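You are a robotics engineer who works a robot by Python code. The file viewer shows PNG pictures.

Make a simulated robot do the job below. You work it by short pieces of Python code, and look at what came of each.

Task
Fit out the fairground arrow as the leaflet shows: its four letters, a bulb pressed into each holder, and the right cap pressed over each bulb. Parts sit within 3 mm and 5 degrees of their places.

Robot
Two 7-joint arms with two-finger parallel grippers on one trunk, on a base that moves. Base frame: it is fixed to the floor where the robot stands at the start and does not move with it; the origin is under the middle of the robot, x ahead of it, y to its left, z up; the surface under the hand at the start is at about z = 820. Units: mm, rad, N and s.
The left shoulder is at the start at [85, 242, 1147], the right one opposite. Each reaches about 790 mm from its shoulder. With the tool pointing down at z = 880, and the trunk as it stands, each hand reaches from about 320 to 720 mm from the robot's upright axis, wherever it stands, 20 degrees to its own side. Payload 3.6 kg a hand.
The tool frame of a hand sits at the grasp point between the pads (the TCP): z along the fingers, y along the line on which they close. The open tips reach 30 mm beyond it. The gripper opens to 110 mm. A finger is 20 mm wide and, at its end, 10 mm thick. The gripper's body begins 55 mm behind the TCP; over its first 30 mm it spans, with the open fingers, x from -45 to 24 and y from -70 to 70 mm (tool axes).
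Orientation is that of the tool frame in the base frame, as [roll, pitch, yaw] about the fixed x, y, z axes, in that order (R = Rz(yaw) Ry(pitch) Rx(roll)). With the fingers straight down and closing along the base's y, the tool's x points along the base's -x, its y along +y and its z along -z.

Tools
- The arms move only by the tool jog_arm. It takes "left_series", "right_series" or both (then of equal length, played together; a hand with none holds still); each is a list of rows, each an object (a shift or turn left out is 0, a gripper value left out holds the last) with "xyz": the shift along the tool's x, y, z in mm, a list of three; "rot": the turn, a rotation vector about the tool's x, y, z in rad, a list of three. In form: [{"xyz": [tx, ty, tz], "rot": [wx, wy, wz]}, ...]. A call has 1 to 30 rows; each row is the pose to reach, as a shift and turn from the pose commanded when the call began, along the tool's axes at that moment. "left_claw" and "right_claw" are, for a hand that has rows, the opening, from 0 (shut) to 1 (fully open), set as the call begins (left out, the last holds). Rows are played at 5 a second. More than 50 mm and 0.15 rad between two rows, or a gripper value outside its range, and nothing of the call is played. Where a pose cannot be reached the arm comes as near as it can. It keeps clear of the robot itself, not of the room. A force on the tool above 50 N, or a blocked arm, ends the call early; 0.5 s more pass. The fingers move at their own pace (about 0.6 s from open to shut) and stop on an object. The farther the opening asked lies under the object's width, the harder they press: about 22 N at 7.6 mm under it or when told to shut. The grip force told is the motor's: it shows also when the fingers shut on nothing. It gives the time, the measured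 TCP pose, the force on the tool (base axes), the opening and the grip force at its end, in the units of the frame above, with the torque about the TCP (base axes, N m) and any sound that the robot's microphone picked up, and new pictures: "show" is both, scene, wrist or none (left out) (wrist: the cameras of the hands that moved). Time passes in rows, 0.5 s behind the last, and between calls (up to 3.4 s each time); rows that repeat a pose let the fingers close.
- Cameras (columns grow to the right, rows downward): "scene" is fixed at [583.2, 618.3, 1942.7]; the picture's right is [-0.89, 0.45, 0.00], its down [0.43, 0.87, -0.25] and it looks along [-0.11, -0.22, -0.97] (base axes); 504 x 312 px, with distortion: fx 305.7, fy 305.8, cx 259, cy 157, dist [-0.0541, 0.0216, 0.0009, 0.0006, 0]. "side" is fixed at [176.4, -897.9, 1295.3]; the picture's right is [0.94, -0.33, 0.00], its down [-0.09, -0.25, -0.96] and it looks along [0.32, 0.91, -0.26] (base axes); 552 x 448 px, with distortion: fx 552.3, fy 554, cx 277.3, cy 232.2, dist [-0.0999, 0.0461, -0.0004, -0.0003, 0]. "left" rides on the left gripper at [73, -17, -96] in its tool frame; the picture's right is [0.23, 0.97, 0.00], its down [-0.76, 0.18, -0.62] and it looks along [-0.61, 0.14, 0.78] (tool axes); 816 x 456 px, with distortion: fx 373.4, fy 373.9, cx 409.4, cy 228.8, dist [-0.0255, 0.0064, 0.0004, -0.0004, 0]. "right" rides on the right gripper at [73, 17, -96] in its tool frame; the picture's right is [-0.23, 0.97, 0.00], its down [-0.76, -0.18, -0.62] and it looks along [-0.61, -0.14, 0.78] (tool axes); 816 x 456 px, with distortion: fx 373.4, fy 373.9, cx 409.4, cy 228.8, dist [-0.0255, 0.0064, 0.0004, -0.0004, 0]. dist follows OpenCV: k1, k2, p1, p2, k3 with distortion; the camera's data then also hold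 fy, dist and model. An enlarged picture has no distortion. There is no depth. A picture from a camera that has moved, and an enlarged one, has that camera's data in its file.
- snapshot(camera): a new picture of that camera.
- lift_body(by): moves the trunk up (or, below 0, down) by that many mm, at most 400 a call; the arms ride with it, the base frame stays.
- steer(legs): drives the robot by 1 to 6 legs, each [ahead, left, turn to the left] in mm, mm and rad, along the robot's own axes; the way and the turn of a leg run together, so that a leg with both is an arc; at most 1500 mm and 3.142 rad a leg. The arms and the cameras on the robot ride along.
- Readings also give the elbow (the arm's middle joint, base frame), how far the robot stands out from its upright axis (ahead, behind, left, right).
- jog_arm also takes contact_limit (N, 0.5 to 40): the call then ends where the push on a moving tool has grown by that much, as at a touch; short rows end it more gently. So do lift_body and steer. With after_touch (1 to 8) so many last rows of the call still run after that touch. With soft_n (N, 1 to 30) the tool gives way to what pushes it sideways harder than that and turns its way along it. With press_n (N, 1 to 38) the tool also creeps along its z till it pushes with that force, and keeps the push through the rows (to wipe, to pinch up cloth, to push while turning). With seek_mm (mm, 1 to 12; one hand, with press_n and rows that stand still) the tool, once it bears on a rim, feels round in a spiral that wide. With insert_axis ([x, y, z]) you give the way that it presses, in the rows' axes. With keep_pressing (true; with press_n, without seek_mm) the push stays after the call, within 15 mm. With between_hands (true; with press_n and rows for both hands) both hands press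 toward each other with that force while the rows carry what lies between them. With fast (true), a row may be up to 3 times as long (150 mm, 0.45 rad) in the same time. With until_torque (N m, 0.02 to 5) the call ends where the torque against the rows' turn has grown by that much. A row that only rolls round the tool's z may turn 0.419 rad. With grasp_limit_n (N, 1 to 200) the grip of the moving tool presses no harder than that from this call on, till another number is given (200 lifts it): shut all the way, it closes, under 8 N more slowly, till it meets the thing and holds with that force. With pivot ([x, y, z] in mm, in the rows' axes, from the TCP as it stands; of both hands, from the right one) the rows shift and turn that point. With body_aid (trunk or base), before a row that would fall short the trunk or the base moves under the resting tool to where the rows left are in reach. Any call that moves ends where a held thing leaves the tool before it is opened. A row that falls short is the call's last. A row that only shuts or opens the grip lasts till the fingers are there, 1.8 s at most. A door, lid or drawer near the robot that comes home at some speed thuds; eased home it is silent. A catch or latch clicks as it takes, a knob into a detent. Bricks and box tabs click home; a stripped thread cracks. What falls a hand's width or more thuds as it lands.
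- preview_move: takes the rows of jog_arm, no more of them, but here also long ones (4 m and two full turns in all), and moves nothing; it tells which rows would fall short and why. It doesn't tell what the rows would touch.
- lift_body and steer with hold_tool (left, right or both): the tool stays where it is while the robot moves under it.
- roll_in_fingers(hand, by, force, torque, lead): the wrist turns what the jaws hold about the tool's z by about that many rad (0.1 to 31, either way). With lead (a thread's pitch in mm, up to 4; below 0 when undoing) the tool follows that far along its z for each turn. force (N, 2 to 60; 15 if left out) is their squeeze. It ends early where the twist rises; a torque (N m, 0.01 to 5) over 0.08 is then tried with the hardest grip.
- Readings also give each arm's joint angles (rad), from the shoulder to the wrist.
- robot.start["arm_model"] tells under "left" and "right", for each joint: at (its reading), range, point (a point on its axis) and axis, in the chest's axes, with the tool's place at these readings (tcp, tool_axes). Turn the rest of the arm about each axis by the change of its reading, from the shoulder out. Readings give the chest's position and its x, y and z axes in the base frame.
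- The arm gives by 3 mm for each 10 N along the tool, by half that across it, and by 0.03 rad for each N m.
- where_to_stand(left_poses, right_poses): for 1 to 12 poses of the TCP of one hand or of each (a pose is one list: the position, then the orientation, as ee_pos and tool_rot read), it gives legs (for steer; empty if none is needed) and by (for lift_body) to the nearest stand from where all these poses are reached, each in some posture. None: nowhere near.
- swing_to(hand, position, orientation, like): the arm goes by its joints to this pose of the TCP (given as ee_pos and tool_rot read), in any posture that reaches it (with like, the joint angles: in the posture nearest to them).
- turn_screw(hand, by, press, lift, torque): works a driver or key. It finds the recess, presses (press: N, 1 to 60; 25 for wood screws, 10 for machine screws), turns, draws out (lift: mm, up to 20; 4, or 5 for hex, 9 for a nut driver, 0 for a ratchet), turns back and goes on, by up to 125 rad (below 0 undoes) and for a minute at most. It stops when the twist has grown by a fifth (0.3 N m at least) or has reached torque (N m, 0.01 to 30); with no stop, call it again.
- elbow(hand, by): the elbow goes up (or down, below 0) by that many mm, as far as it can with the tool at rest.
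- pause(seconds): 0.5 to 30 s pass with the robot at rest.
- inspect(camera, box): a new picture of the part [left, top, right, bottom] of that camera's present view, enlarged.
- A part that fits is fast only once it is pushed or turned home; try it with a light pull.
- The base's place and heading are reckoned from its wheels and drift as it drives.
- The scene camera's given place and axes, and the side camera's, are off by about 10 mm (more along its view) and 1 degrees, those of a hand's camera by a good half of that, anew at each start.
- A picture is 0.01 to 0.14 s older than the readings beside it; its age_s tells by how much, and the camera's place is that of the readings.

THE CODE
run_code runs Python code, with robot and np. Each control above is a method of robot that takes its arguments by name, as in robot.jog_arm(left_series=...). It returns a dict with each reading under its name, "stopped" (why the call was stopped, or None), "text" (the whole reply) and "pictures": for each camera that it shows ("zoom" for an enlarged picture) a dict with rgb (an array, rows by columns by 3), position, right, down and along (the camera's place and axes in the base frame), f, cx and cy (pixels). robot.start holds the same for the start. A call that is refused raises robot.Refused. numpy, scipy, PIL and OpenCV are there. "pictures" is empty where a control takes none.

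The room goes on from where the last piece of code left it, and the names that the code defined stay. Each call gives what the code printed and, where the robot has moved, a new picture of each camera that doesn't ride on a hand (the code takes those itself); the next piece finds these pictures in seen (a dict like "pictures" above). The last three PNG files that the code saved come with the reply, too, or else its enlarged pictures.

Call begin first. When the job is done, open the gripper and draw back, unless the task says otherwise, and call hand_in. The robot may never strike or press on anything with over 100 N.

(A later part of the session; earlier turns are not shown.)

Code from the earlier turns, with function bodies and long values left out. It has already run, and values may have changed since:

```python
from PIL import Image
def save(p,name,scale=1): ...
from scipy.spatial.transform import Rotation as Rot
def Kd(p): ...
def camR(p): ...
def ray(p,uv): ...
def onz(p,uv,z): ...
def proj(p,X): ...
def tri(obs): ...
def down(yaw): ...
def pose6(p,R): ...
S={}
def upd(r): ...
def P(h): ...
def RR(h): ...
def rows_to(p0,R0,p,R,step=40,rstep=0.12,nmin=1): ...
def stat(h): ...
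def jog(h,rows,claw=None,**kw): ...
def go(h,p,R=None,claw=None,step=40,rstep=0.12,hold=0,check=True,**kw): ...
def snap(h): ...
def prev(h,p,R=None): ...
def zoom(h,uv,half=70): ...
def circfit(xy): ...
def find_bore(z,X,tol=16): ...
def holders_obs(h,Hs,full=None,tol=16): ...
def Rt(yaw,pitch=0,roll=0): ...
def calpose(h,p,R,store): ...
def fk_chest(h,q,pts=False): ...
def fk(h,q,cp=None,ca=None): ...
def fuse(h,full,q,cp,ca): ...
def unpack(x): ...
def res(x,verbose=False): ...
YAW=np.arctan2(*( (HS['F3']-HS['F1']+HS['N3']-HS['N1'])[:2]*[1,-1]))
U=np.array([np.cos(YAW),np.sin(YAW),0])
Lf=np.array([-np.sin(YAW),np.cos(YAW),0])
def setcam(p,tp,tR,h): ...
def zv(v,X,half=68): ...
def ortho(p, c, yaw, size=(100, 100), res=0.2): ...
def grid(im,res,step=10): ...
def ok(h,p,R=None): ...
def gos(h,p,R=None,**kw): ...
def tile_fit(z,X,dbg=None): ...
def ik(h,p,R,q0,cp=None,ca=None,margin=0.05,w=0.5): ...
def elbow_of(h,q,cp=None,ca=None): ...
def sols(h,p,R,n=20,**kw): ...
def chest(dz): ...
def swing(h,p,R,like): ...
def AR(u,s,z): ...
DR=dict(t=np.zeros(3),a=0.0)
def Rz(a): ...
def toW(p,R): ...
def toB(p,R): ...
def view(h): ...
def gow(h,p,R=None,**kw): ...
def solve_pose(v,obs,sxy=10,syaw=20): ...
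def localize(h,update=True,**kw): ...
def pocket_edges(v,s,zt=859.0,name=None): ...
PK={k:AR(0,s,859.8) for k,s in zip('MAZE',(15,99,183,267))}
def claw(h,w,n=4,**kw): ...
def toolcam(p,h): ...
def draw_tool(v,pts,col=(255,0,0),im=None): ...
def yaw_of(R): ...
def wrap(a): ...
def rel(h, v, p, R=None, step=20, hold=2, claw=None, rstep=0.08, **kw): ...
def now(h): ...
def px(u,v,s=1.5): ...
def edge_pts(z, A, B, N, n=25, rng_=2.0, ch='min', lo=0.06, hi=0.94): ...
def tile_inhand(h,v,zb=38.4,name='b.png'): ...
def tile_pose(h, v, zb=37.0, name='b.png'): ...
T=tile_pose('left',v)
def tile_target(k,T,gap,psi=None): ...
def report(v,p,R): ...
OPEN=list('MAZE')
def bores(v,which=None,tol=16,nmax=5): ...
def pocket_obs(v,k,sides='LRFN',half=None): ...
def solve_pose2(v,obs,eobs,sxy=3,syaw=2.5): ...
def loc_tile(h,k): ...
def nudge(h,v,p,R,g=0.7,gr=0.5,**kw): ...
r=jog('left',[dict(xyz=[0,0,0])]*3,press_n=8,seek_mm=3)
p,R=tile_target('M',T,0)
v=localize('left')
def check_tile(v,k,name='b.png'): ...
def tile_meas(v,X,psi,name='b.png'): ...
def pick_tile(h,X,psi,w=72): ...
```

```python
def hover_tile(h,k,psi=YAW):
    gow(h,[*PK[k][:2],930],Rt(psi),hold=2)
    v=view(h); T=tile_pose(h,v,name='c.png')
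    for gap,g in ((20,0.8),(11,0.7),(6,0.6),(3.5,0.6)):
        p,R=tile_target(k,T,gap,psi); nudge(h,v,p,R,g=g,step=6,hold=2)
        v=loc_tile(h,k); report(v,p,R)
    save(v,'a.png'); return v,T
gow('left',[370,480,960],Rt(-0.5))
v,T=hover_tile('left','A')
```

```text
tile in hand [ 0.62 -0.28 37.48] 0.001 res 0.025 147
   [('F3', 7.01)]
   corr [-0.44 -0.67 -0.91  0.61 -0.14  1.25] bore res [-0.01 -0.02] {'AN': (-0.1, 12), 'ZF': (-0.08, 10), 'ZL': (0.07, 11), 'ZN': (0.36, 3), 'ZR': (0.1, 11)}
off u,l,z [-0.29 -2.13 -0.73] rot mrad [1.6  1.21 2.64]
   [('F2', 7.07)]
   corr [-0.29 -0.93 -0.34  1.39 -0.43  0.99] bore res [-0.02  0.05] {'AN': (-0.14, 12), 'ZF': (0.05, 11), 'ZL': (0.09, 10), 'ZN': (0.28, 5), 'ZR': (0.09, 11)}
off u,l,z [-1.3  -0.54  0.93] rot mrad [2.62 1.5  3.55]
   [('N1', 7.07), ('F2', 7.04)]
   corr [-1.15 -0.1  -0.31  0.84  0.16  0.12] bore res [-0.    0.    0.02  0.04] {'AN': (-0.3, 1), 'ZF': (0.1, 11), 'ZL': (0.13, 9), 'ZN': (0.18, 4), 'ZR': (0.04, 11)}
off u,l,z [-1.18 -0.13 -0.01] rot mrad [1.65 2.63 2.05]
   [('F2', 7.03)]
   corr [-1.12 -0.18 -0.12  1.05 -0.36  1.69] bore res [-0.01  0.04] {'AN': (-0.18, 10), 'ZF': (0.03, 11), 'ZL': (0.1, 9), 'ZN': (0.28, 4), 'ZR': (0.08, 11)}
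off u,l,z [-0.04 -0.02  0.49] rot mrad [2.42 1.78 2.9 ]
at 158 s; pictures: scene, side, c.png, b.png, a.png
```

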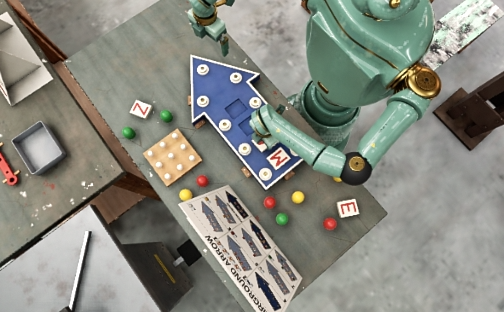

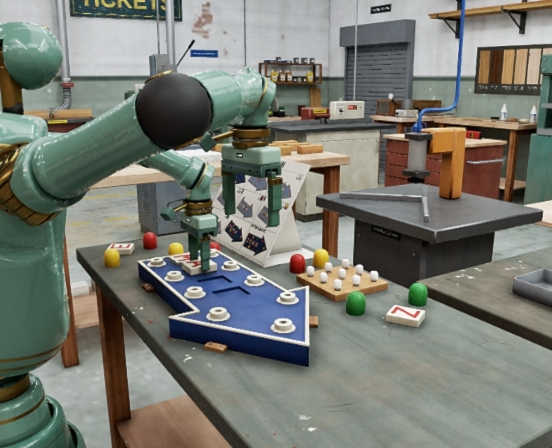

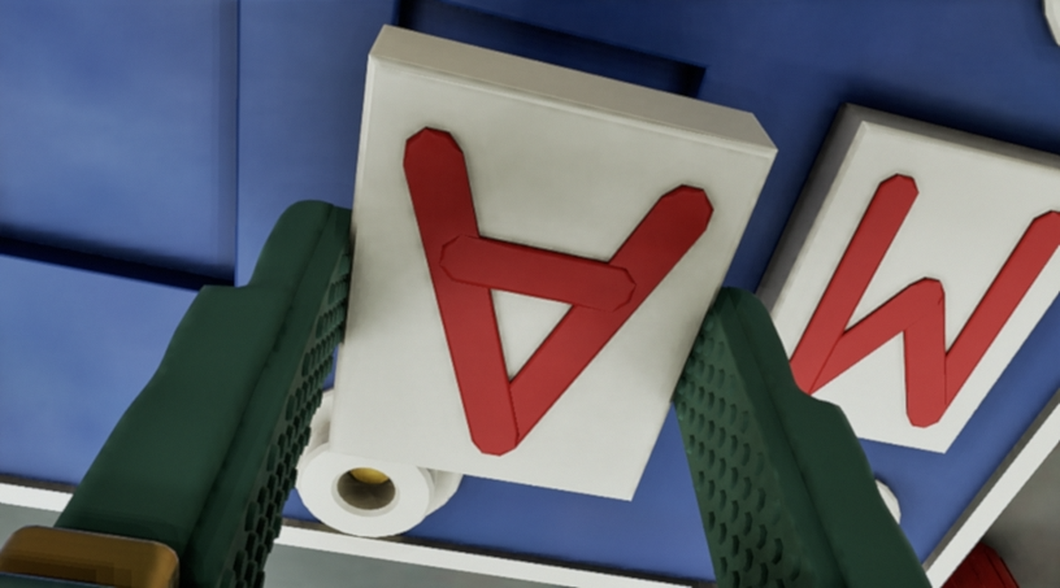

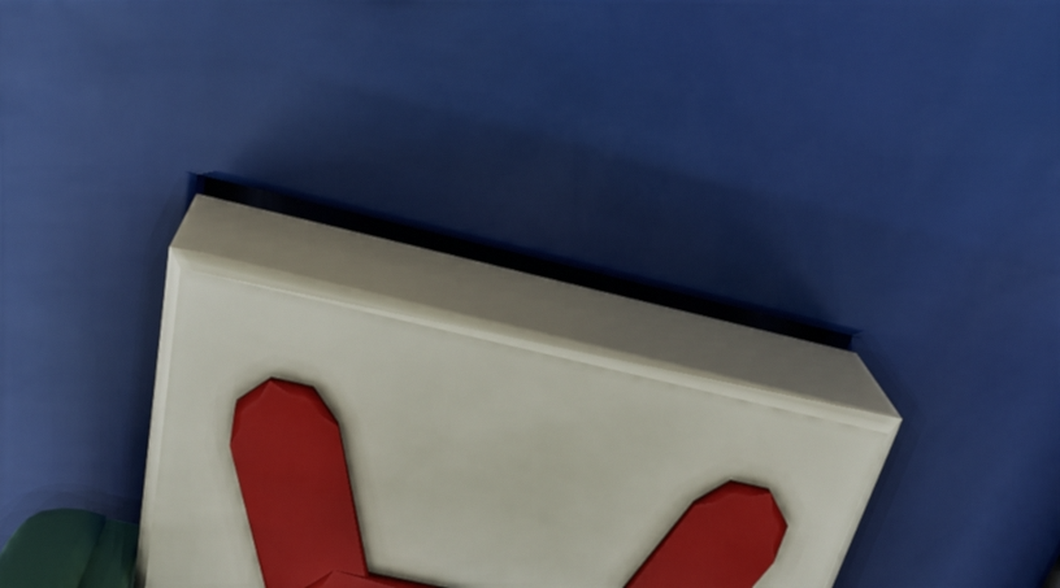

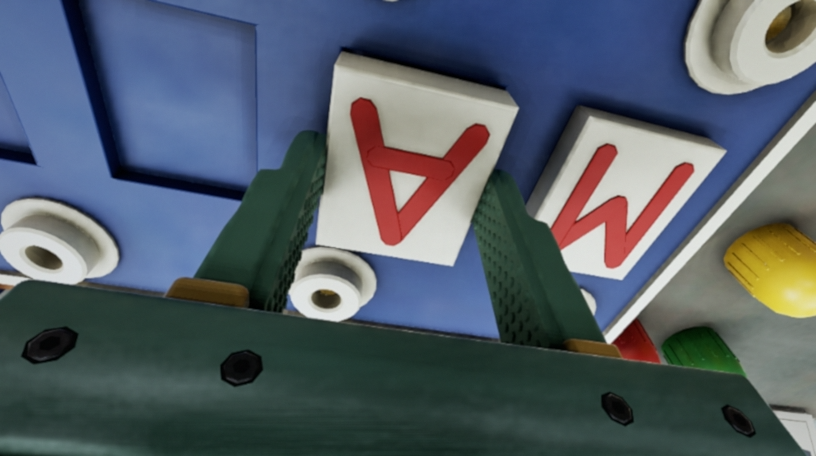

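```python
def insert_tile(h,k,v,T,psi=YAW):
    p,R=tile_target(k,T,-9,psi); r=nudge(h,v,p,R,g=0.5,gr=0,step=1.2,hold=0,contact_limit=5); print(stat(h))
    v=loc_tile(h,k); p,R=tile_target(k,T,0,psi); report(v,p,R); save(v,'a.png'); return v,(v['tp']-p)[2]
v,dz=insert_tile('left','A',v,T)
```

```text
left p=[411.7 346.2 892.2] rot=[3.138, -0.003, -2.928] F=[-0.4, -0.7, 2.9] w=54.9 gf=21.9 stop=stopped in row 11 (left hand): the force on the tool changed by as much as was asked; the commanded pose now lies on the row's line, as far along as the tool got
   []
   corr [ 0.62 -0.89 -0.6   0.23  0.16 -0.79] bore res [] {'AN': (0.03, 7), 'ZF': (0.04, 11), 'ZL': (0.02, 9), 'ZN': (-0.0, 4), 'ZR': (0.01, 11)}
off u,l,z [ 0.73 -0.25 -5.61] rot mrad [3.47 3.25 0.96]
at 161 s; pictures: scene, side, b.png, a.png
```

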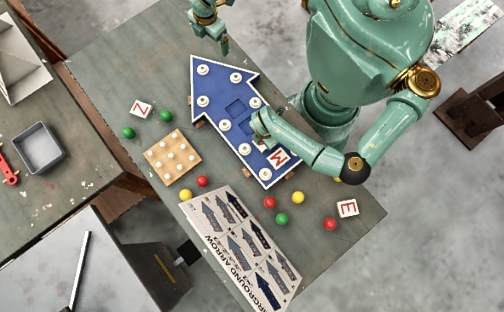

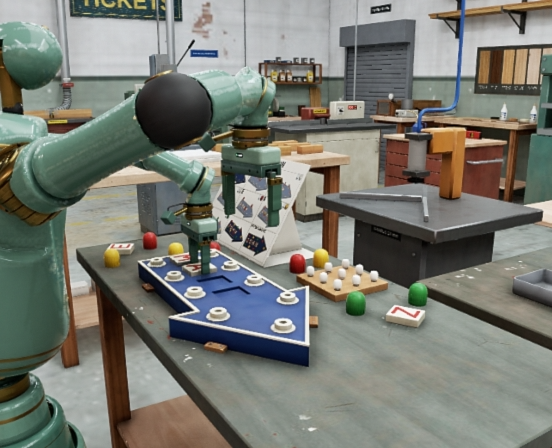

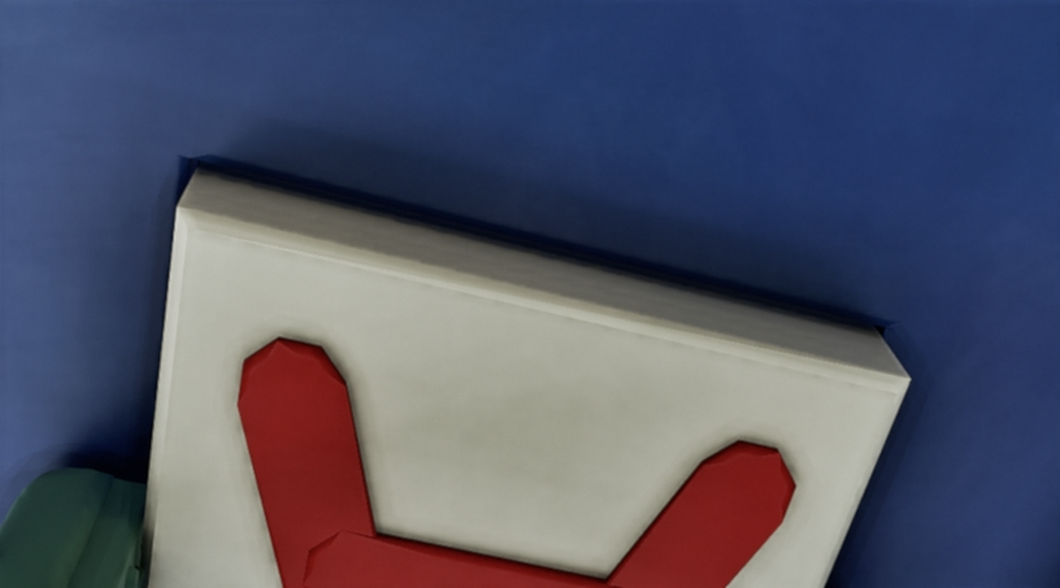

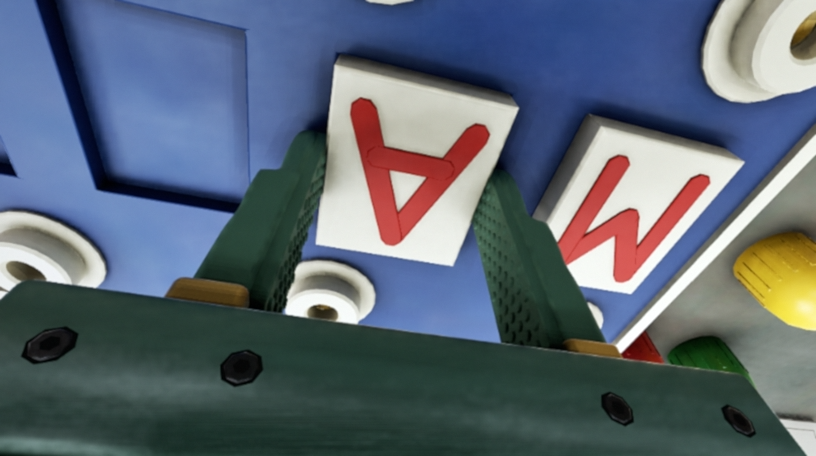

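```python
def release(h,w,up=35):
    claw(h,w,4); print(stat(h))
    v=view(h); rel(h,v,v['tp']+[0,0,up],step=8,hold=0)
release('left',65); OPEN.remove('A')
gow('right',[400,-170,1100],Rt(YAW))
gow('left',[380,420,980],Rt(-0.3))
gow('left',[300,620,980],Rt(-2.0))
gow('left',[246,702,960],Rt(-3.42)); print(S['left_joint angles'])
pick_tile('left',[246,702],-3.42)
```

```text
left p=[412.1 346.6 891.7] rot=[-3.133, -0.002, -2.927] F=[-0.9, 0.0, 0.2] w=64.9 gf=0.0 stop=None
right hand would fall short: row 4 (row 4: joint 1, 5 at its end (1 is at the shoulder); short by 14.0 mm and 0.017 rad; another posture of the arm reaches the last pose; with body_aid the robot looks for a place from which the rows are in reach)
Traceback (most recent call last):
  File "code42", line 6, in <module>
    gow('right',[400,-170,1100],Rt(YAW))
    ~~~^^^^^^^^^^^^^^^^^^^^^^^^^^^^^^^^^
  File "code25", line 18, in gow
    return gos(h,*toB(p,R),**kw)
  File "code16", line 7, in gos
    assert ok(h,p,R)
           ~~^^^^^^^
AssertionError
at 163 s; pictures: scene, side
```

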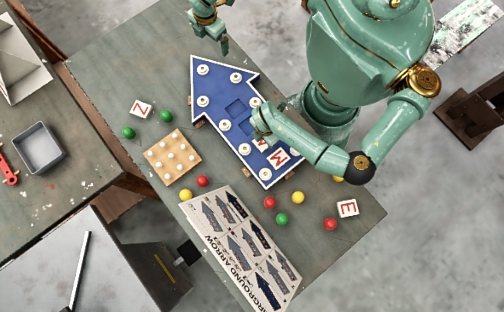

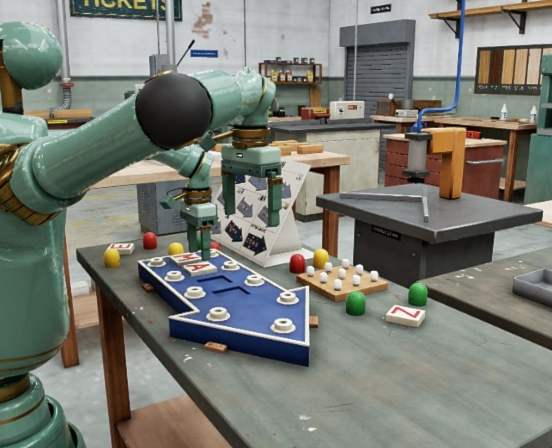

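```python
gow('right',[480,-130,1040],Rt(YAW)); print(S['right_joint angles'],S['right_elbow'])
gow('left',[380,420,980],Rt(-0.3))
gow('left',[300,620,980],Rt(-2.0))
gow('left',[246,702,960],Rt(-3.42)); print(S['left_joint angles'])
pick_tile('left',[246,702],-3.42)
```

```text
[2.466, 1.344, -2.14, 1.777, 2.438, -2.053, 1.086] [225.8, -272.0, 1197.0]
[1.185, 1.482, -0.969, 2.112, 2.206, -1.991, -2.356]
tile [247.28 701.66] -3.422 [67.48 55.43] 0.034
tile [247.05 701.73] -3.4228 [68.18 55.75] 0.065
[ 0.1  -0.08 21.01]
left p=[245.7 701.3 857.1] rot=[3.137, -0.001, -0.28] F=[0.2, -1.0, 0.8] w=55.0 gf=21.5 stop=None
left p=[244.3 698.8 948.8] rot=[3.138, -0.004, -0.28] F=[-1.0, -0.3, -0.4] w=55.0 gf=22.0 stop=None
at 181 s; pictures: scene, side, b.png, a.png, c.png
```

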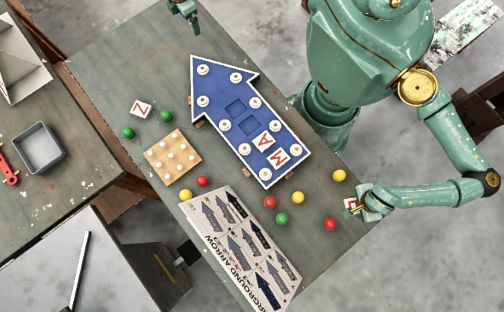

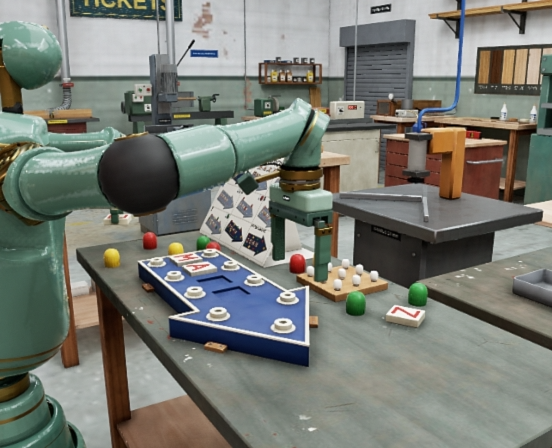

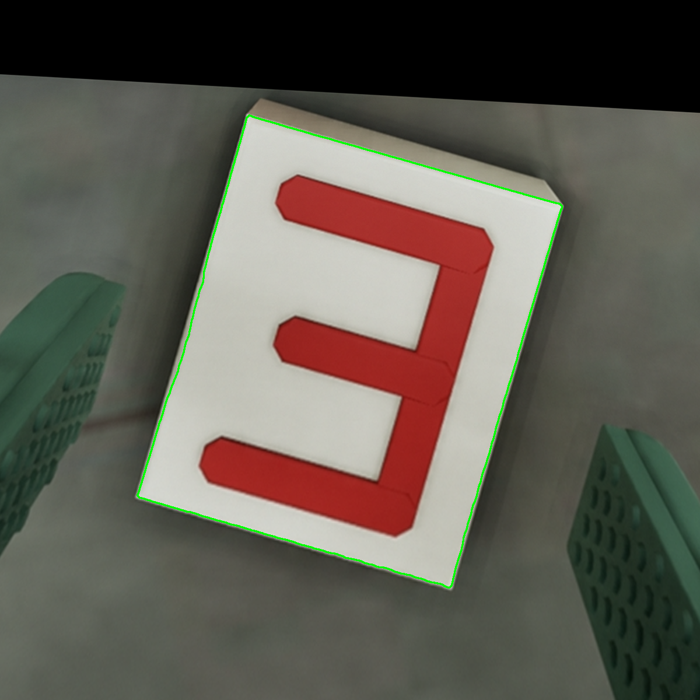

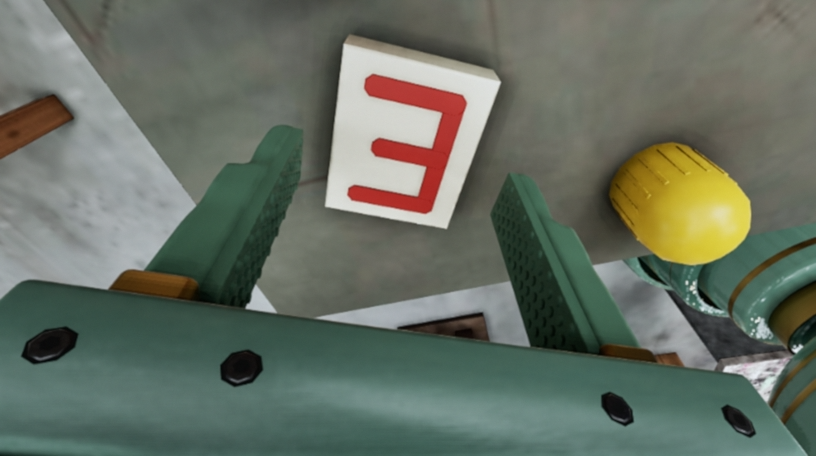

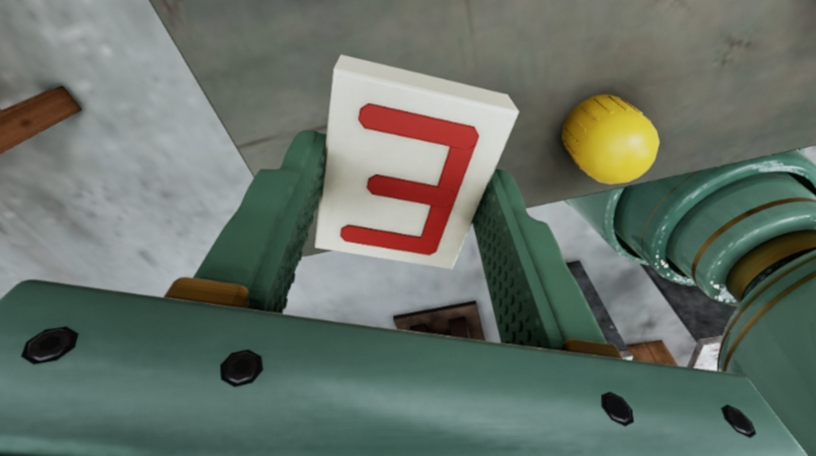

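```python
gow('left',[310,600,965],Rt(-1.8))
gow('left',[390,420,965],Rt(-0.4))
v,T=hover_tile('left','E'); print(S['left_joint angles'],S['left_elbow'])
```

```text
clock: 189.2
left_ee_pos: [441.8, 179.5, 927.0]
left_tool_rot: [-3.141, 0.003, -2.93]
left_wrist_force: [-0.4, -0.8, 0.1]
left_mean force: [0.5, -0.42, -0.43]
left_wrist_torque: [0.01, 0.0, 0.01]
left_grip_width: 55.0
left_grip_force: 22.5
left_joint angles: [1.756, -0.278, -1.703, 1.059, 2.18, -1.752, 1.874]
left_elbow: [294.6, 423.8, 1148.2]
right_ee_pos: [477.5, -133.5, 1041.4]
right_tool_rot: [3.14, -0.004, -2.929]
right_wrist_force: [-0.9, 0.9, 0.2]
right_mean force: [0.02, 0.16, -0.02]
right_wrist_torque: [-0.02, -0.02, 0.0]
right_grip_width: 110.0
right_grip_force: 0.1
right_joint angles: [2.459, 1.344, -2.142, 1.778, 2.429, -2.046, 1.082]
right_elbow: [227.4, -272.9, 1202.0]
left joints allow a turn about the tool's z of: [5.061, -1.396]
trunk travel left (down, up): [-265.0, 498.0]
robot x, y, heading: [-46.6, 217.8, 0.211]
stands out: [527.0, 287.0, 308.0, 606.0]
chest position: [13.8, 234.2, 1154.1]
chest axes: [[0.9619, 0.2064, -0.179], [-0.2098, 0.9777, 0.0001], [0.1751, 0.0374, 0.9838]]
Traceback (most recent call last):
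  File "code40", line 3, in hover_tile
    gow(h,[*PK[k][:2],930],Rt(psi),hold=2)
    ~~~^^^^^^^^^^^^^^^^^^^^^^^^^^^^^^^^^^^
  File "code25", line 18, in gow
    return gos(h,*toB(p,R),**kw)
  File "code16", line 8, in gos
    return go(h,p,R,**kw)
  File "code6", line 30, in go
    print(r['text']); raise RuntimeError(f'go off by {e:.1f} stopped={r["stopped"]}')
                      ^^^^^^^^^^^^^^^^^^^^^^^^^^^^^^^^^^^^^^^^^^^^^^^^^^^^^^^^^^^^^^^
RuntimeError: go off by 5.1 stopped=None
at 189 s; pictures: scene, side
```

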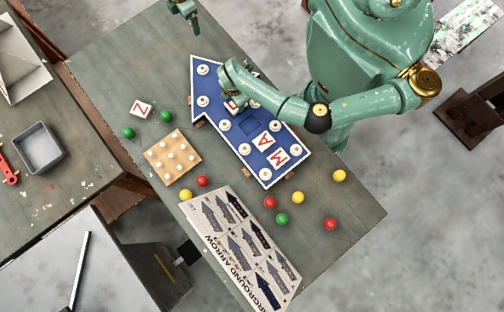

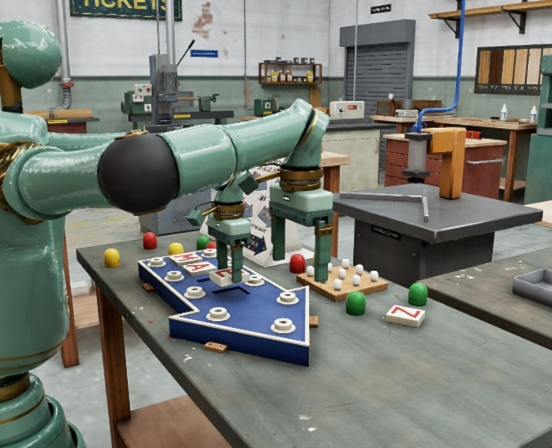

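```python
def go(h,p,R=None,claw=None,step=40,rstep=0.12,hold=0,check=True,**kw):
    if R is None: R=RR(h)
    rows=rows_to(P(h),RR(h),p,R,step,rstep)
    if len(rows)+hold>30:
        mid=rows[min(len(rows)//2,28)]
        go(h,P(h)+RR(h)@np.array(mid['xyz']),RR(h)@Rot.from_rotvec(mid['rot']).as_matrix(),claw,step,rstep,0,check,**kw)
        return go(h,p,R,None,step,rstep,hold,check,**kw)
    r=jog(h,rows+[rows[-1]]*hold,claw,**kw)
    e=np.linalg.norm(P(h)-p)
    if check and (r['stopped'] or e>9):
        print(r['text']); raise RuntimeError(f'go off by {e:.1f} stopped={r["stopped"]}')
    return r
v,T=hover_tile('left','E')
```

```text
tile in hand [-0.11 -0.27 36.21] 0.0011 res 0.034 143
   [('F4', 6.99)]
   corr [-0.99 -0.4   0.2  -1.28 -1.08 -0.53] bore res [0.   0.03] {'EN': (-0.13, 12), 'ZF': (-0.1, 5), 'ZL': (0.08, 12), 'ZN': (-0.08, 12), 'ZR': (0.09, 8)}
off u,l,z [1.29 0.32 1.5 ] rot mrad [ 0.9  -0.92 -1.57]
   [('F4', 6.96)]
   corr [-0.84 -0.25  0.01 -1.38 -1.14 -1.72] bore res [0.   0.04] {'EN': (-0.18, 12), 'ZF': (-0.03, 5), 'ZL': (0.06, 12), 'ZN': (0.27, 12), 'ZR': (0.08, 8)}
off u,l,z [0.31 0.09 0.95] rot mrad [ 0.67 -1.13 -2.19]
   [('F3', 7.05)]
   corr [-0.42 -0.89  0.11 -0.41 -0.49 -2.03] bore res [-0.    0.01] {'EN': (-0.03, 12), 'ZF': (-0.09, 5), 'ZL': (0.08, 12), 'ZN': (-0.01, 12), 'ZR': (0.12, 8)}
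off u,l,z [ 0.47 -0.42 -0.65] rot mrad [ 0.57 -1.41 -1.44]
   [('F3', 7.02)]
   corr [-0.27 -1.26 -0.07 -0.88 -1.06 -1.52] bore res [0.   0.03] {'EN': (-0.08, 12), 'ZF': (-0.03, 5), 'ZL': (0.11, 12), 'ZN': (-0.05, 12), 'ZR': (0.12, 8)}
off u,l,z [0.4  0.02 0.02] rot mrad [ 1.34 -0.89 -1.83]
at 193 s; pictures: scene, side, c.png, b.png, a.png
```

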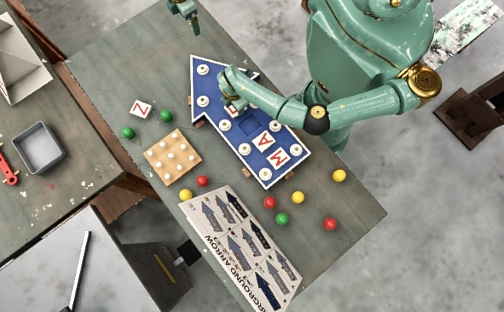

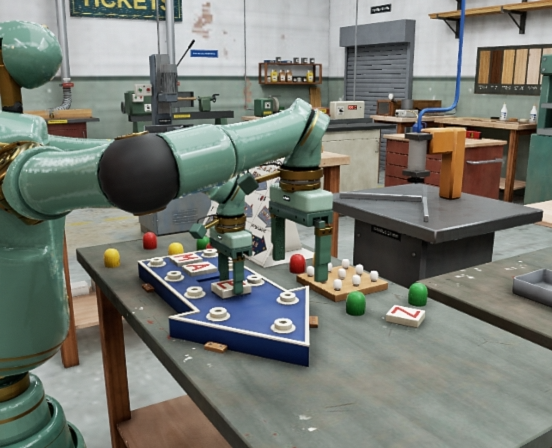

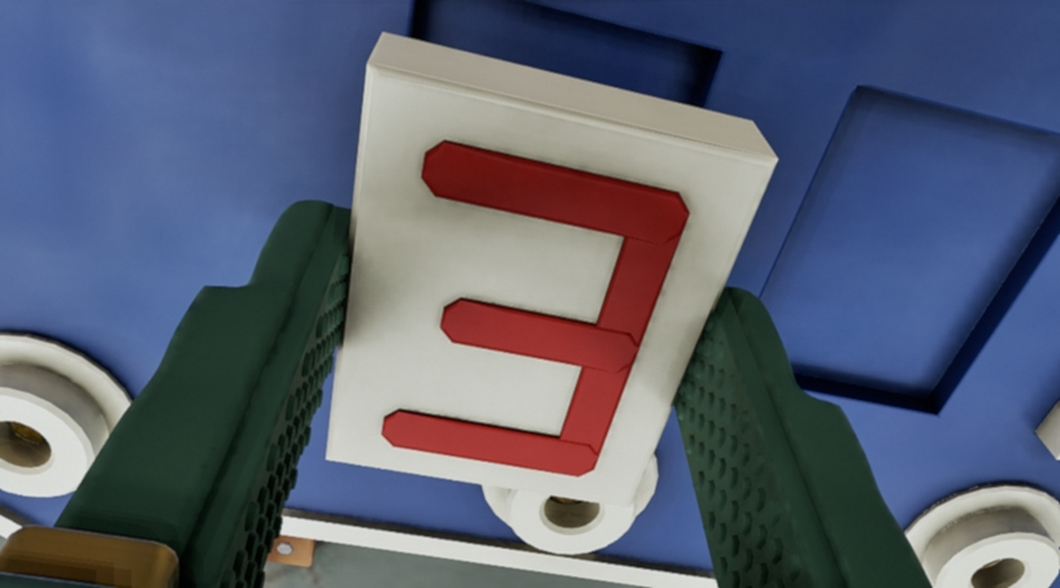

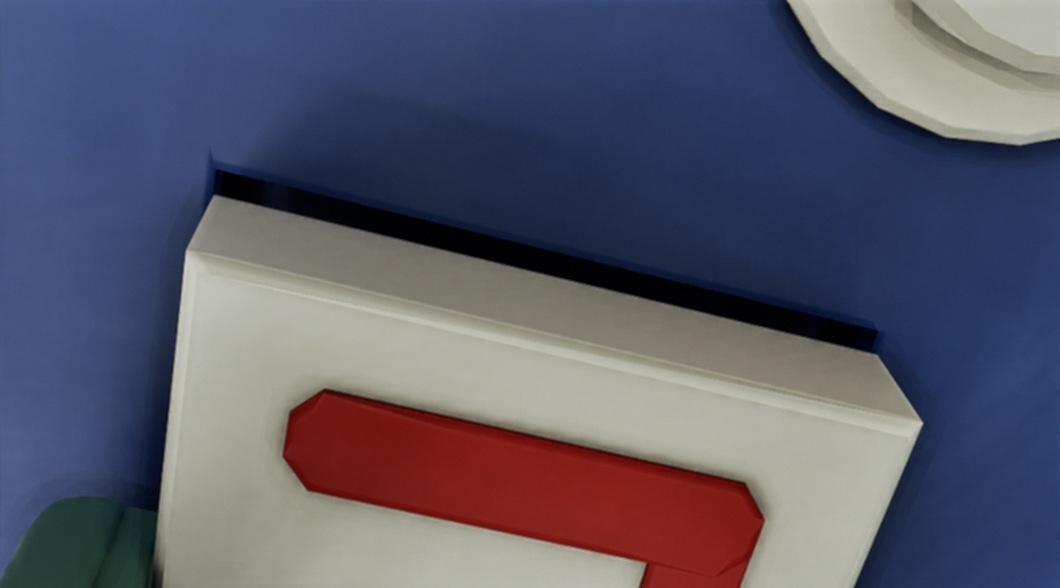

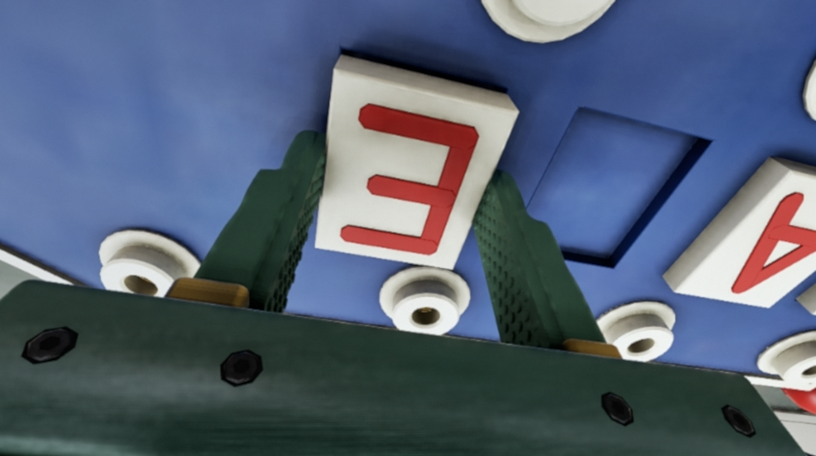

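```python
v,dz=insert_tile('left','E',v,T)
if dz<-4:
    release('left',65); OPEN.remove('E')
    gow('left',AR(-40,150,1000),Rt(YAW),claw=1,hold=2)
    v=view('left'); save(v,'a.png'); check_tile(v,'A','b.png'); check_tile(v,'E','c.png')
```

```text
left p=[445.7 182.3 890.7] rot=[3.141, 0.0, -2.928] F=[1.0, -0.1, -0.3] w=55.0 gf=22.3 stop=stopped in row 10 (left hand): the force on the tool changed by as much as was asked; the commanded pose now lies on the row's line, as far along as the tool got
   []
   corr [ 0.16 -0.42 -0.53 -0.66 -0.12  0.8 ] bore res [] {'EN': (0.29, 1), 'ZF': (-0.08, 5), 'ZL': (0.04, 12), 'ZN': (-0.23, 11), 'ZR': (0.08, 7)}
off u,l,z [-0.29  0.68 -5.13] rot mrad [-0.7  -1.5   1.74]
left p=[445.9 182.7 890.6] rot=[3.141, 0.0, -2.928] F=[-0.1, 0.3, 0.2] w=64.8 gf=0.0 stop=None
A 0 -34 -1.46 -0.02 25
A 0 34 2.3 -0.04 25
A 1 28 1.66 0.02 25
A 1 -28 -0.94 0.22 25
E 0 -34 2.38 -12.31 8
E 0 34 0.72 -25.81 6
E 1 28 3.34 -0.0 25
E 1 -28 0.5 0.01 25
at 200 s; pictures: scene, side, a.png, b.png, c.png
```

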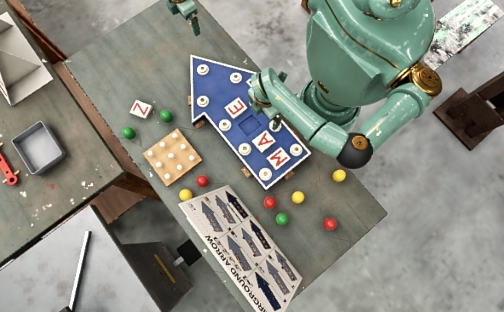

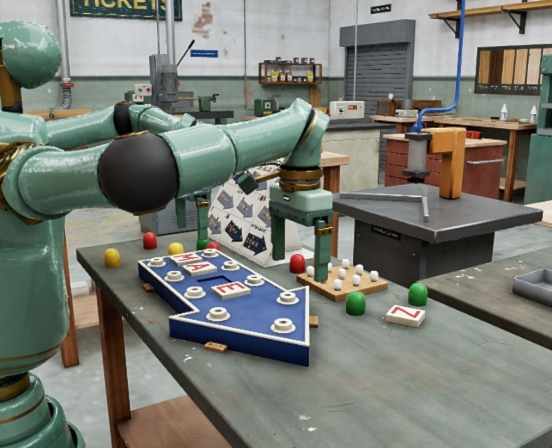

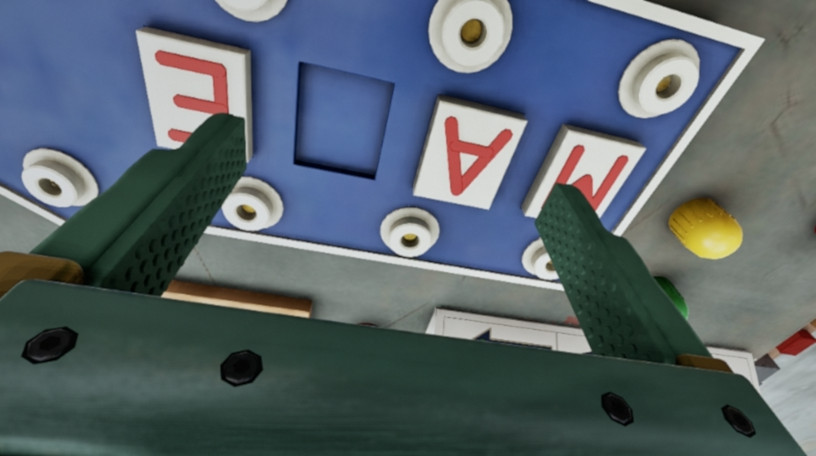

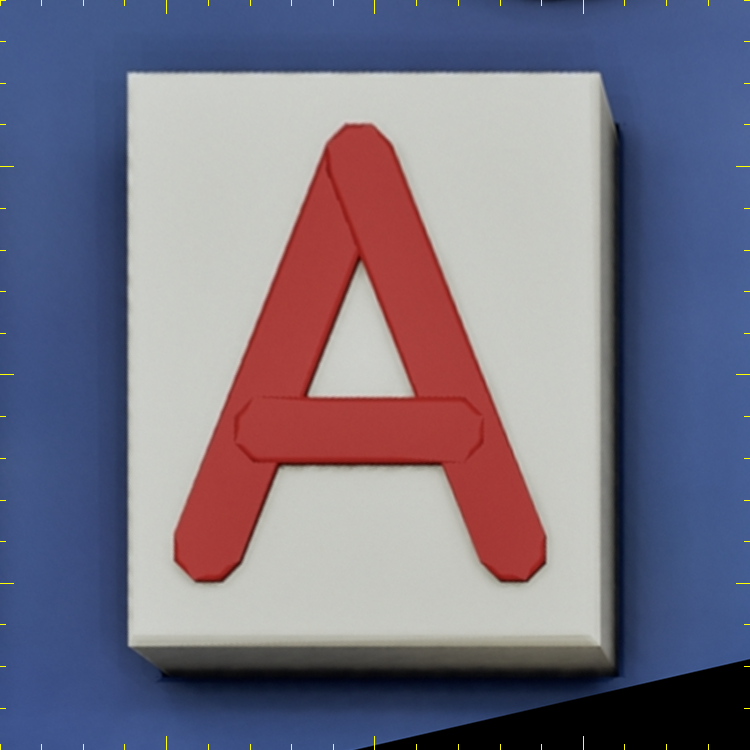

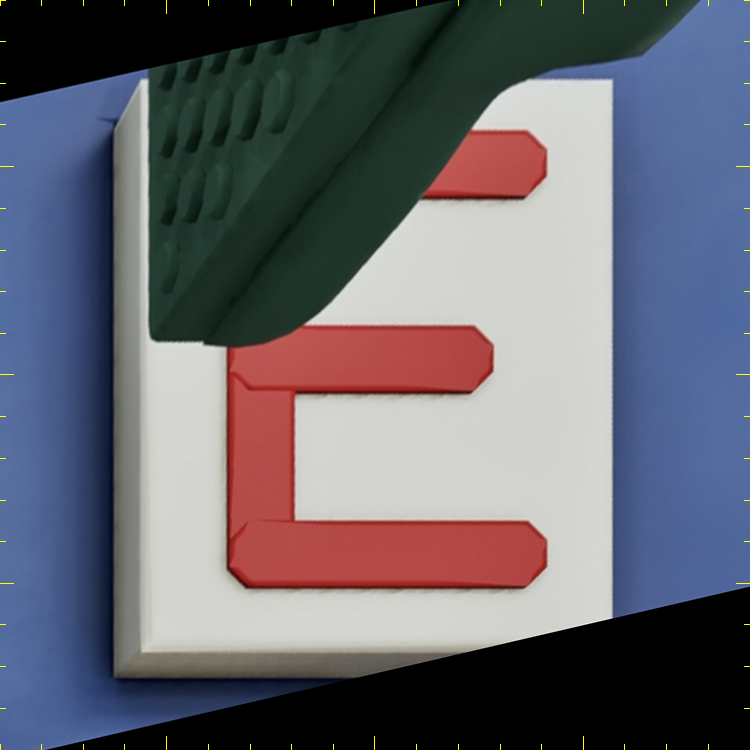

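```python
def base_w():
    x,y,a=S['robot x, y, heading']; p=Rz(DR['a'])@np.array([x,y,0.])+DR['t']; return p,a+DR['a']
def base_tf():
    p,a=base_w(); return np.array([p@U,p@Lf,a-YAW])
def stand(u=None,l=None,th=None):
    p,a=base_w(); legs=[]
    if u is not None:
        d=Rz(-a)@(u*U+l*Lf-p)
        if np.linalg.norm(d)>8: legs.append([float(d[0]),float(d[1]),0])
    if th is not None and abs(YAW+th-a)>0.02: legs.append([0,0,float(YAW+th-a)])
    if legs:
        r=upd(robot.steer(legs=legs))
        if r['stopped']: print(r['text']); raise RuntimeError('steer stopped')
    print('base (u,l,th)',base_tf(),S['stands out'])
def gob(h,p,psi,**kw):
    b,a=base_w(); return gow(h,b+Rz(a)@np.array(p,float),Rt(a+psi),**kw)
def TF(u,l,z): return u*U+l*Lf+[0,0,z]
gob('left',[420,380,1040],0.0); print(S['left_joint angles'],S['left_elbow'])
gob('right',[470,-300,1050],0.0)
stand(0,160,0.785)
z=robot.inspect(camera='side',box=[0,200,280,448])['pictures']['zoom']; save(z,'a.png',1.5); zs=z
```

```text
[2.077, 1.323, -1.67, 2.014, 2.482, -2.14, 1.442] [19.7, 784.8, 1177.1]
base (u,l,th) [ -3.19 164.86   0.79] [525.0, 324.0, 604.0, 561.0]
at 207 s; pictures: scene, side, a.png
```

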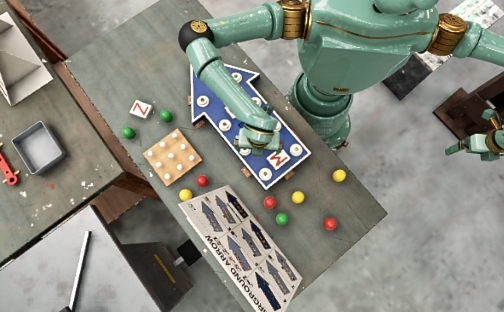

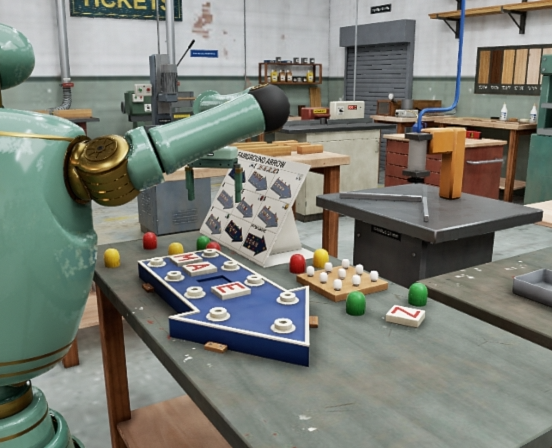

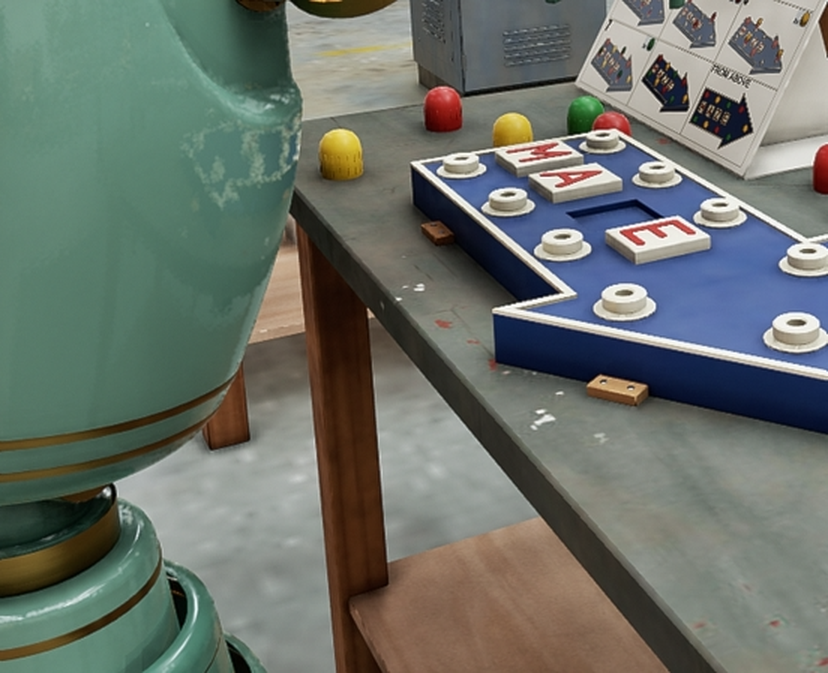

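```python
for uv in [(300,130),(292,210),(270,280),(240,370)]:
    d=ray(zs,px(*uv))[0]; o=zs['position']
    for l in (80,220):
        X=o+d*((l-o@Lf)/(d@Lf)); print(uv,l,round(X@U),round(X[2]))
print('table edge in that picture',[onz(zs,px(*uv),820)@U for uv in [(294,190),(500,420),(720,668)]])
gow('right',AR(20,200,1030),Rt(YAW-0.9),hold=2)
v=localize('right'); save(v,'a.png')
gow('right',TF(660,60,1020),Rt(YAW+0.1),hold=2)
vA=view('right'); save(vA,'b.png'); print(S['right_joint angles'])
```

```text
(300, 130) 80 202 1000
(300, 130) 220 233 959
(292, 210) 80 192 944
(292, 210) 220 222 894
(270, 280) 80 173 895
(270, 280) 220 200 839
(240, 370) 80 147 833
(240, 370) 220 170 768
table edge in that picture [np.float64(281.4915429480332), np.float64(284.3080814788561), np.float64(284.95444551554783)]
right hand would fall short: row 9 (row 9: joint 1, 3, 7 at its end (1 is at the shoulder); short by 12.0 mm and 0.122 rad; another posture of the arm reaches the last pose; with body_aid the robot looks for a place from which the rows are in reach)
Traceback (most recent call last):
  File "code48", line 7, in <module>
    gow('right',AR(20,200,1030),Rt(YAW-0.9),hold=2)
    ~~~^^^^^^^^^^^^^^^^^^^^^^^^^^^^^^^^^^^^^^^^^^^^
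  File "code25", line 18, in gow
    return gos(h,*toB(p,R),**kw)
  File "code16", line 7, in gos
    assert ok(h,p,R)
           ~~^^^^^^^
AssertionError
at 207 s; pictures: scene, side
```

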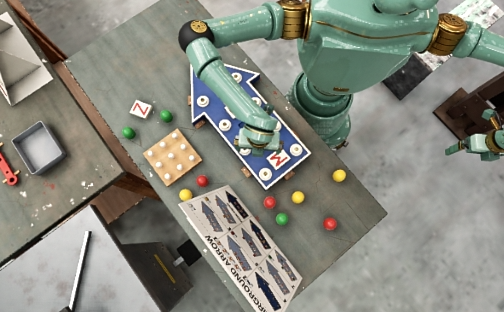

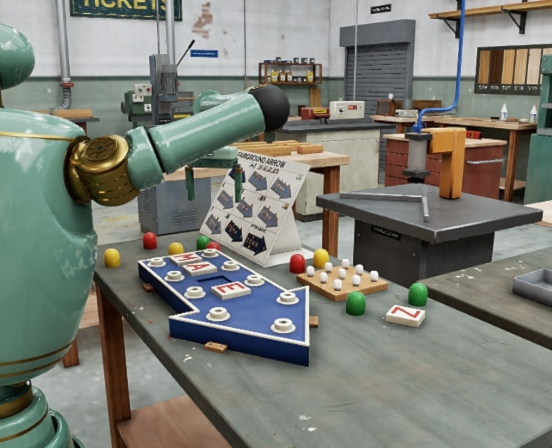

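```python
print(S['right_joint angles'],S['right_elbow'],P('right'))
gow('right',TF(560,150,1030),Rt(YAW+0.6))
stand(50,160,0.785)
gow('right',TF(610,200,1020),Rt(YAW-1.6),hold=2); print(S['right_joint angles'])
v=localize('right'); save(v,'a.png')
gow('right',TF(680,60,1010),Rt(YAW+0.1),hold=2)
vA=view('right'); save(vA,'b.png'); print(S['right_joint angles'])
```

```text
[2.377, 0.979, -2.093, 1.878, 2.454, -1.794, 1.354] [506.1, 110.9, 1251.0] [ 467.6  397.  1046.6]
base (u,l,th) [ 53.64 157.11   0.79] [472.0, 319.0, 603.0, 617.0]
right hand would fall short: row 9, 10, 11 (row 9: joint 3, 7 at its end (1 is at the shoulder); short by 4.0 mm and 0.175 rad; another posture of the arm reaches the last pose; with body_aid the robot looks for a place from which the rows are in reach)
Traceback (most recent call last):
  File "code49", line 5, in <module>
    gow('right',TF(610,200,1020),Rt(YAW-1.6),hold=2); print(S['right_joint angles'])
    ~~~^^^^^^^^^^^^^^^^^^^^^^^^^^^^^^^^^^^^^^^^^^^^^
  File "code25", line 18, in gow
    return gos(h,*toB(p,R),**kw)
  File "code16", line 7, in gos
    assert ok(h,p,R)
           ~~^^^^^^^
AssertionError
at 210 s; pictures: scene, side
```

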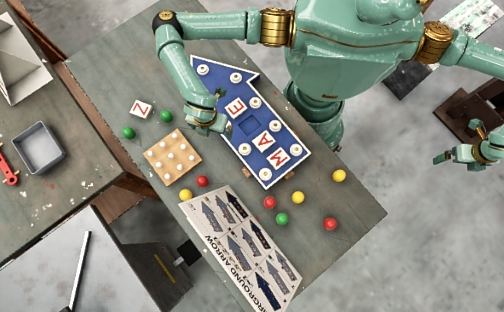

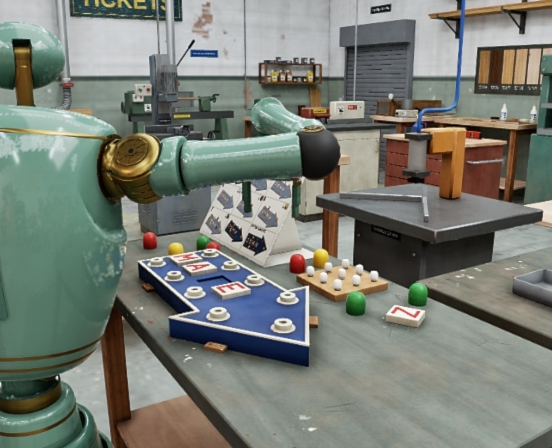

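```python
print(S['right_joint angles'])
gow('right',TF(600,70,1010),Rt(YAW+2.2),hold=2); print(S['right_joint angles'])
v=localize('right'); save(v,'a.png')
gow('right',TF(700,50,1000),Rt(YAW+0.1),hold=2)
vA=view('right'); save(vA,'b.png'); print(S['right_joint angles'])
```

```text
[2.567, 1.463, -2.183, 2.08, 2.463, -2.112, 1.522]
[2.489, 1.784, -2.03, 2.218, 2.512, -2.381, -0.037]
loc [('F3', 7.03), ('N4', 7.0), ('F2', 7.01)] corr [-0.25  5.65  0.4  -0.3   0.2  10.7 ] res 0.01
{'t': array([4.49, 0.13, 0.  ]), 'a': np.float64(0.013457564964040224)}
[2.14, 1.655, -1.789, 1.808, 2.337, -2.171, 1.621]
at 217 s; pictures: scene, side, a.png, b.png
```

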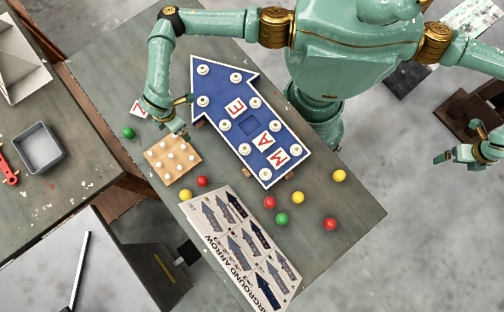

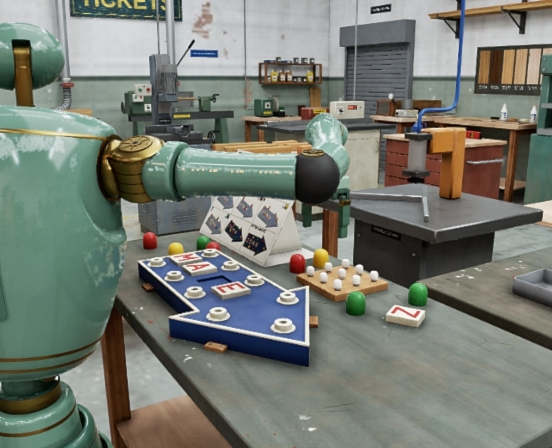

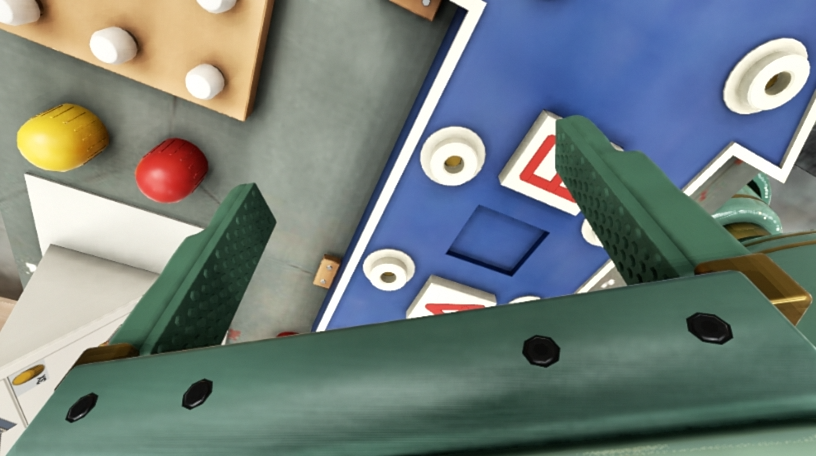

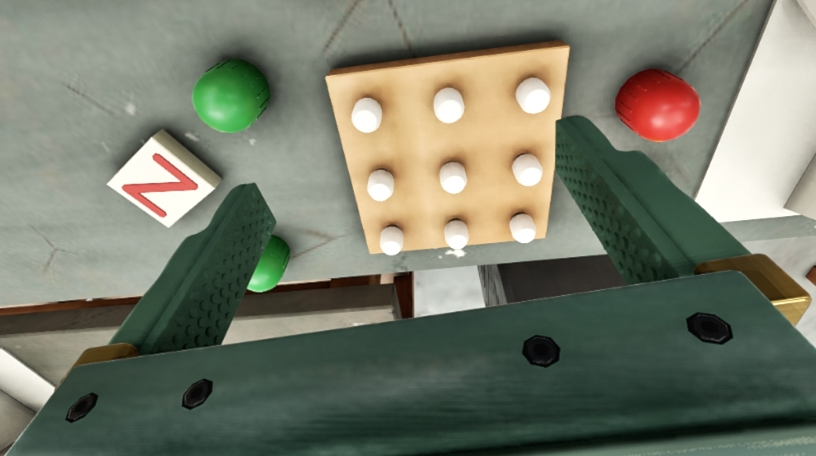

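```python
X=onz(vA,(163,180),837.2); print(X,X@U,X@Lf)
X,psi=tile_meas(vA,X,YAW+0.7,'a.png'); print(X,psi-YAW)
for uv in [(231,95),(266,262),(657,104)]:
    Y=onz(vA,uv,845); print(Y,Y@U,Y@Lf)
for uv in [(327,76),(570,46),(370,253),(546,238)]:
    Y=onz(vA,uv,836); print(Y,Y@U,Y@Lf)
claw('right',76,1)
gow('right',[X[0],X[1],960],Rt(psi),hold=2); print(S['right_joint angles'])
v=view('right'); save(v,'b.png'); X,psi=tile_meas(v,X,psi,'a.png')
z=zv(v,X,150); im=ortho(z,X,psi,(80,80),0.1); Image.fromarray(np.hstack([im,im[::-1,::-1]])).save('c.png')
```

```text
[773.28  10.18 837.2 ] 757.9079769703383 -153.73907929516497
tile [779.81   6.05] 2.2998 [67.06 55.5 ] 0.048
[779.81   6.05 837.2 ] 2.0865078877316146
[696.38  82.32 845.  ] 698.0217370127084 -66.95309293707068
[849.39  83.73 845.  ] 847.8643124167207 -97.9665547987367
[675.81 369.74 845.  ] 738.7614704157277 218.31036676016865
[681.23 145.35 836.  ] 696.562826330869 -2.144205904962343
[647.95 301.38 836.  ] 697.062871353081 157.39849020280255
[837.61 178.22 836.  ] 856.350903774248 -3.1196302804608185
[805.02 335.81 836.  ] 857.8565851713519 157.79690010825973
[2.536, 1.866, -2.025, 1.244, 2.07, -2.236, -1.091]
tile [778.75   8.19] 2.2976 [68.06 55.68] 0.024
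at 222 s; pictures: scene, side, b.png, a.png, c.png
```

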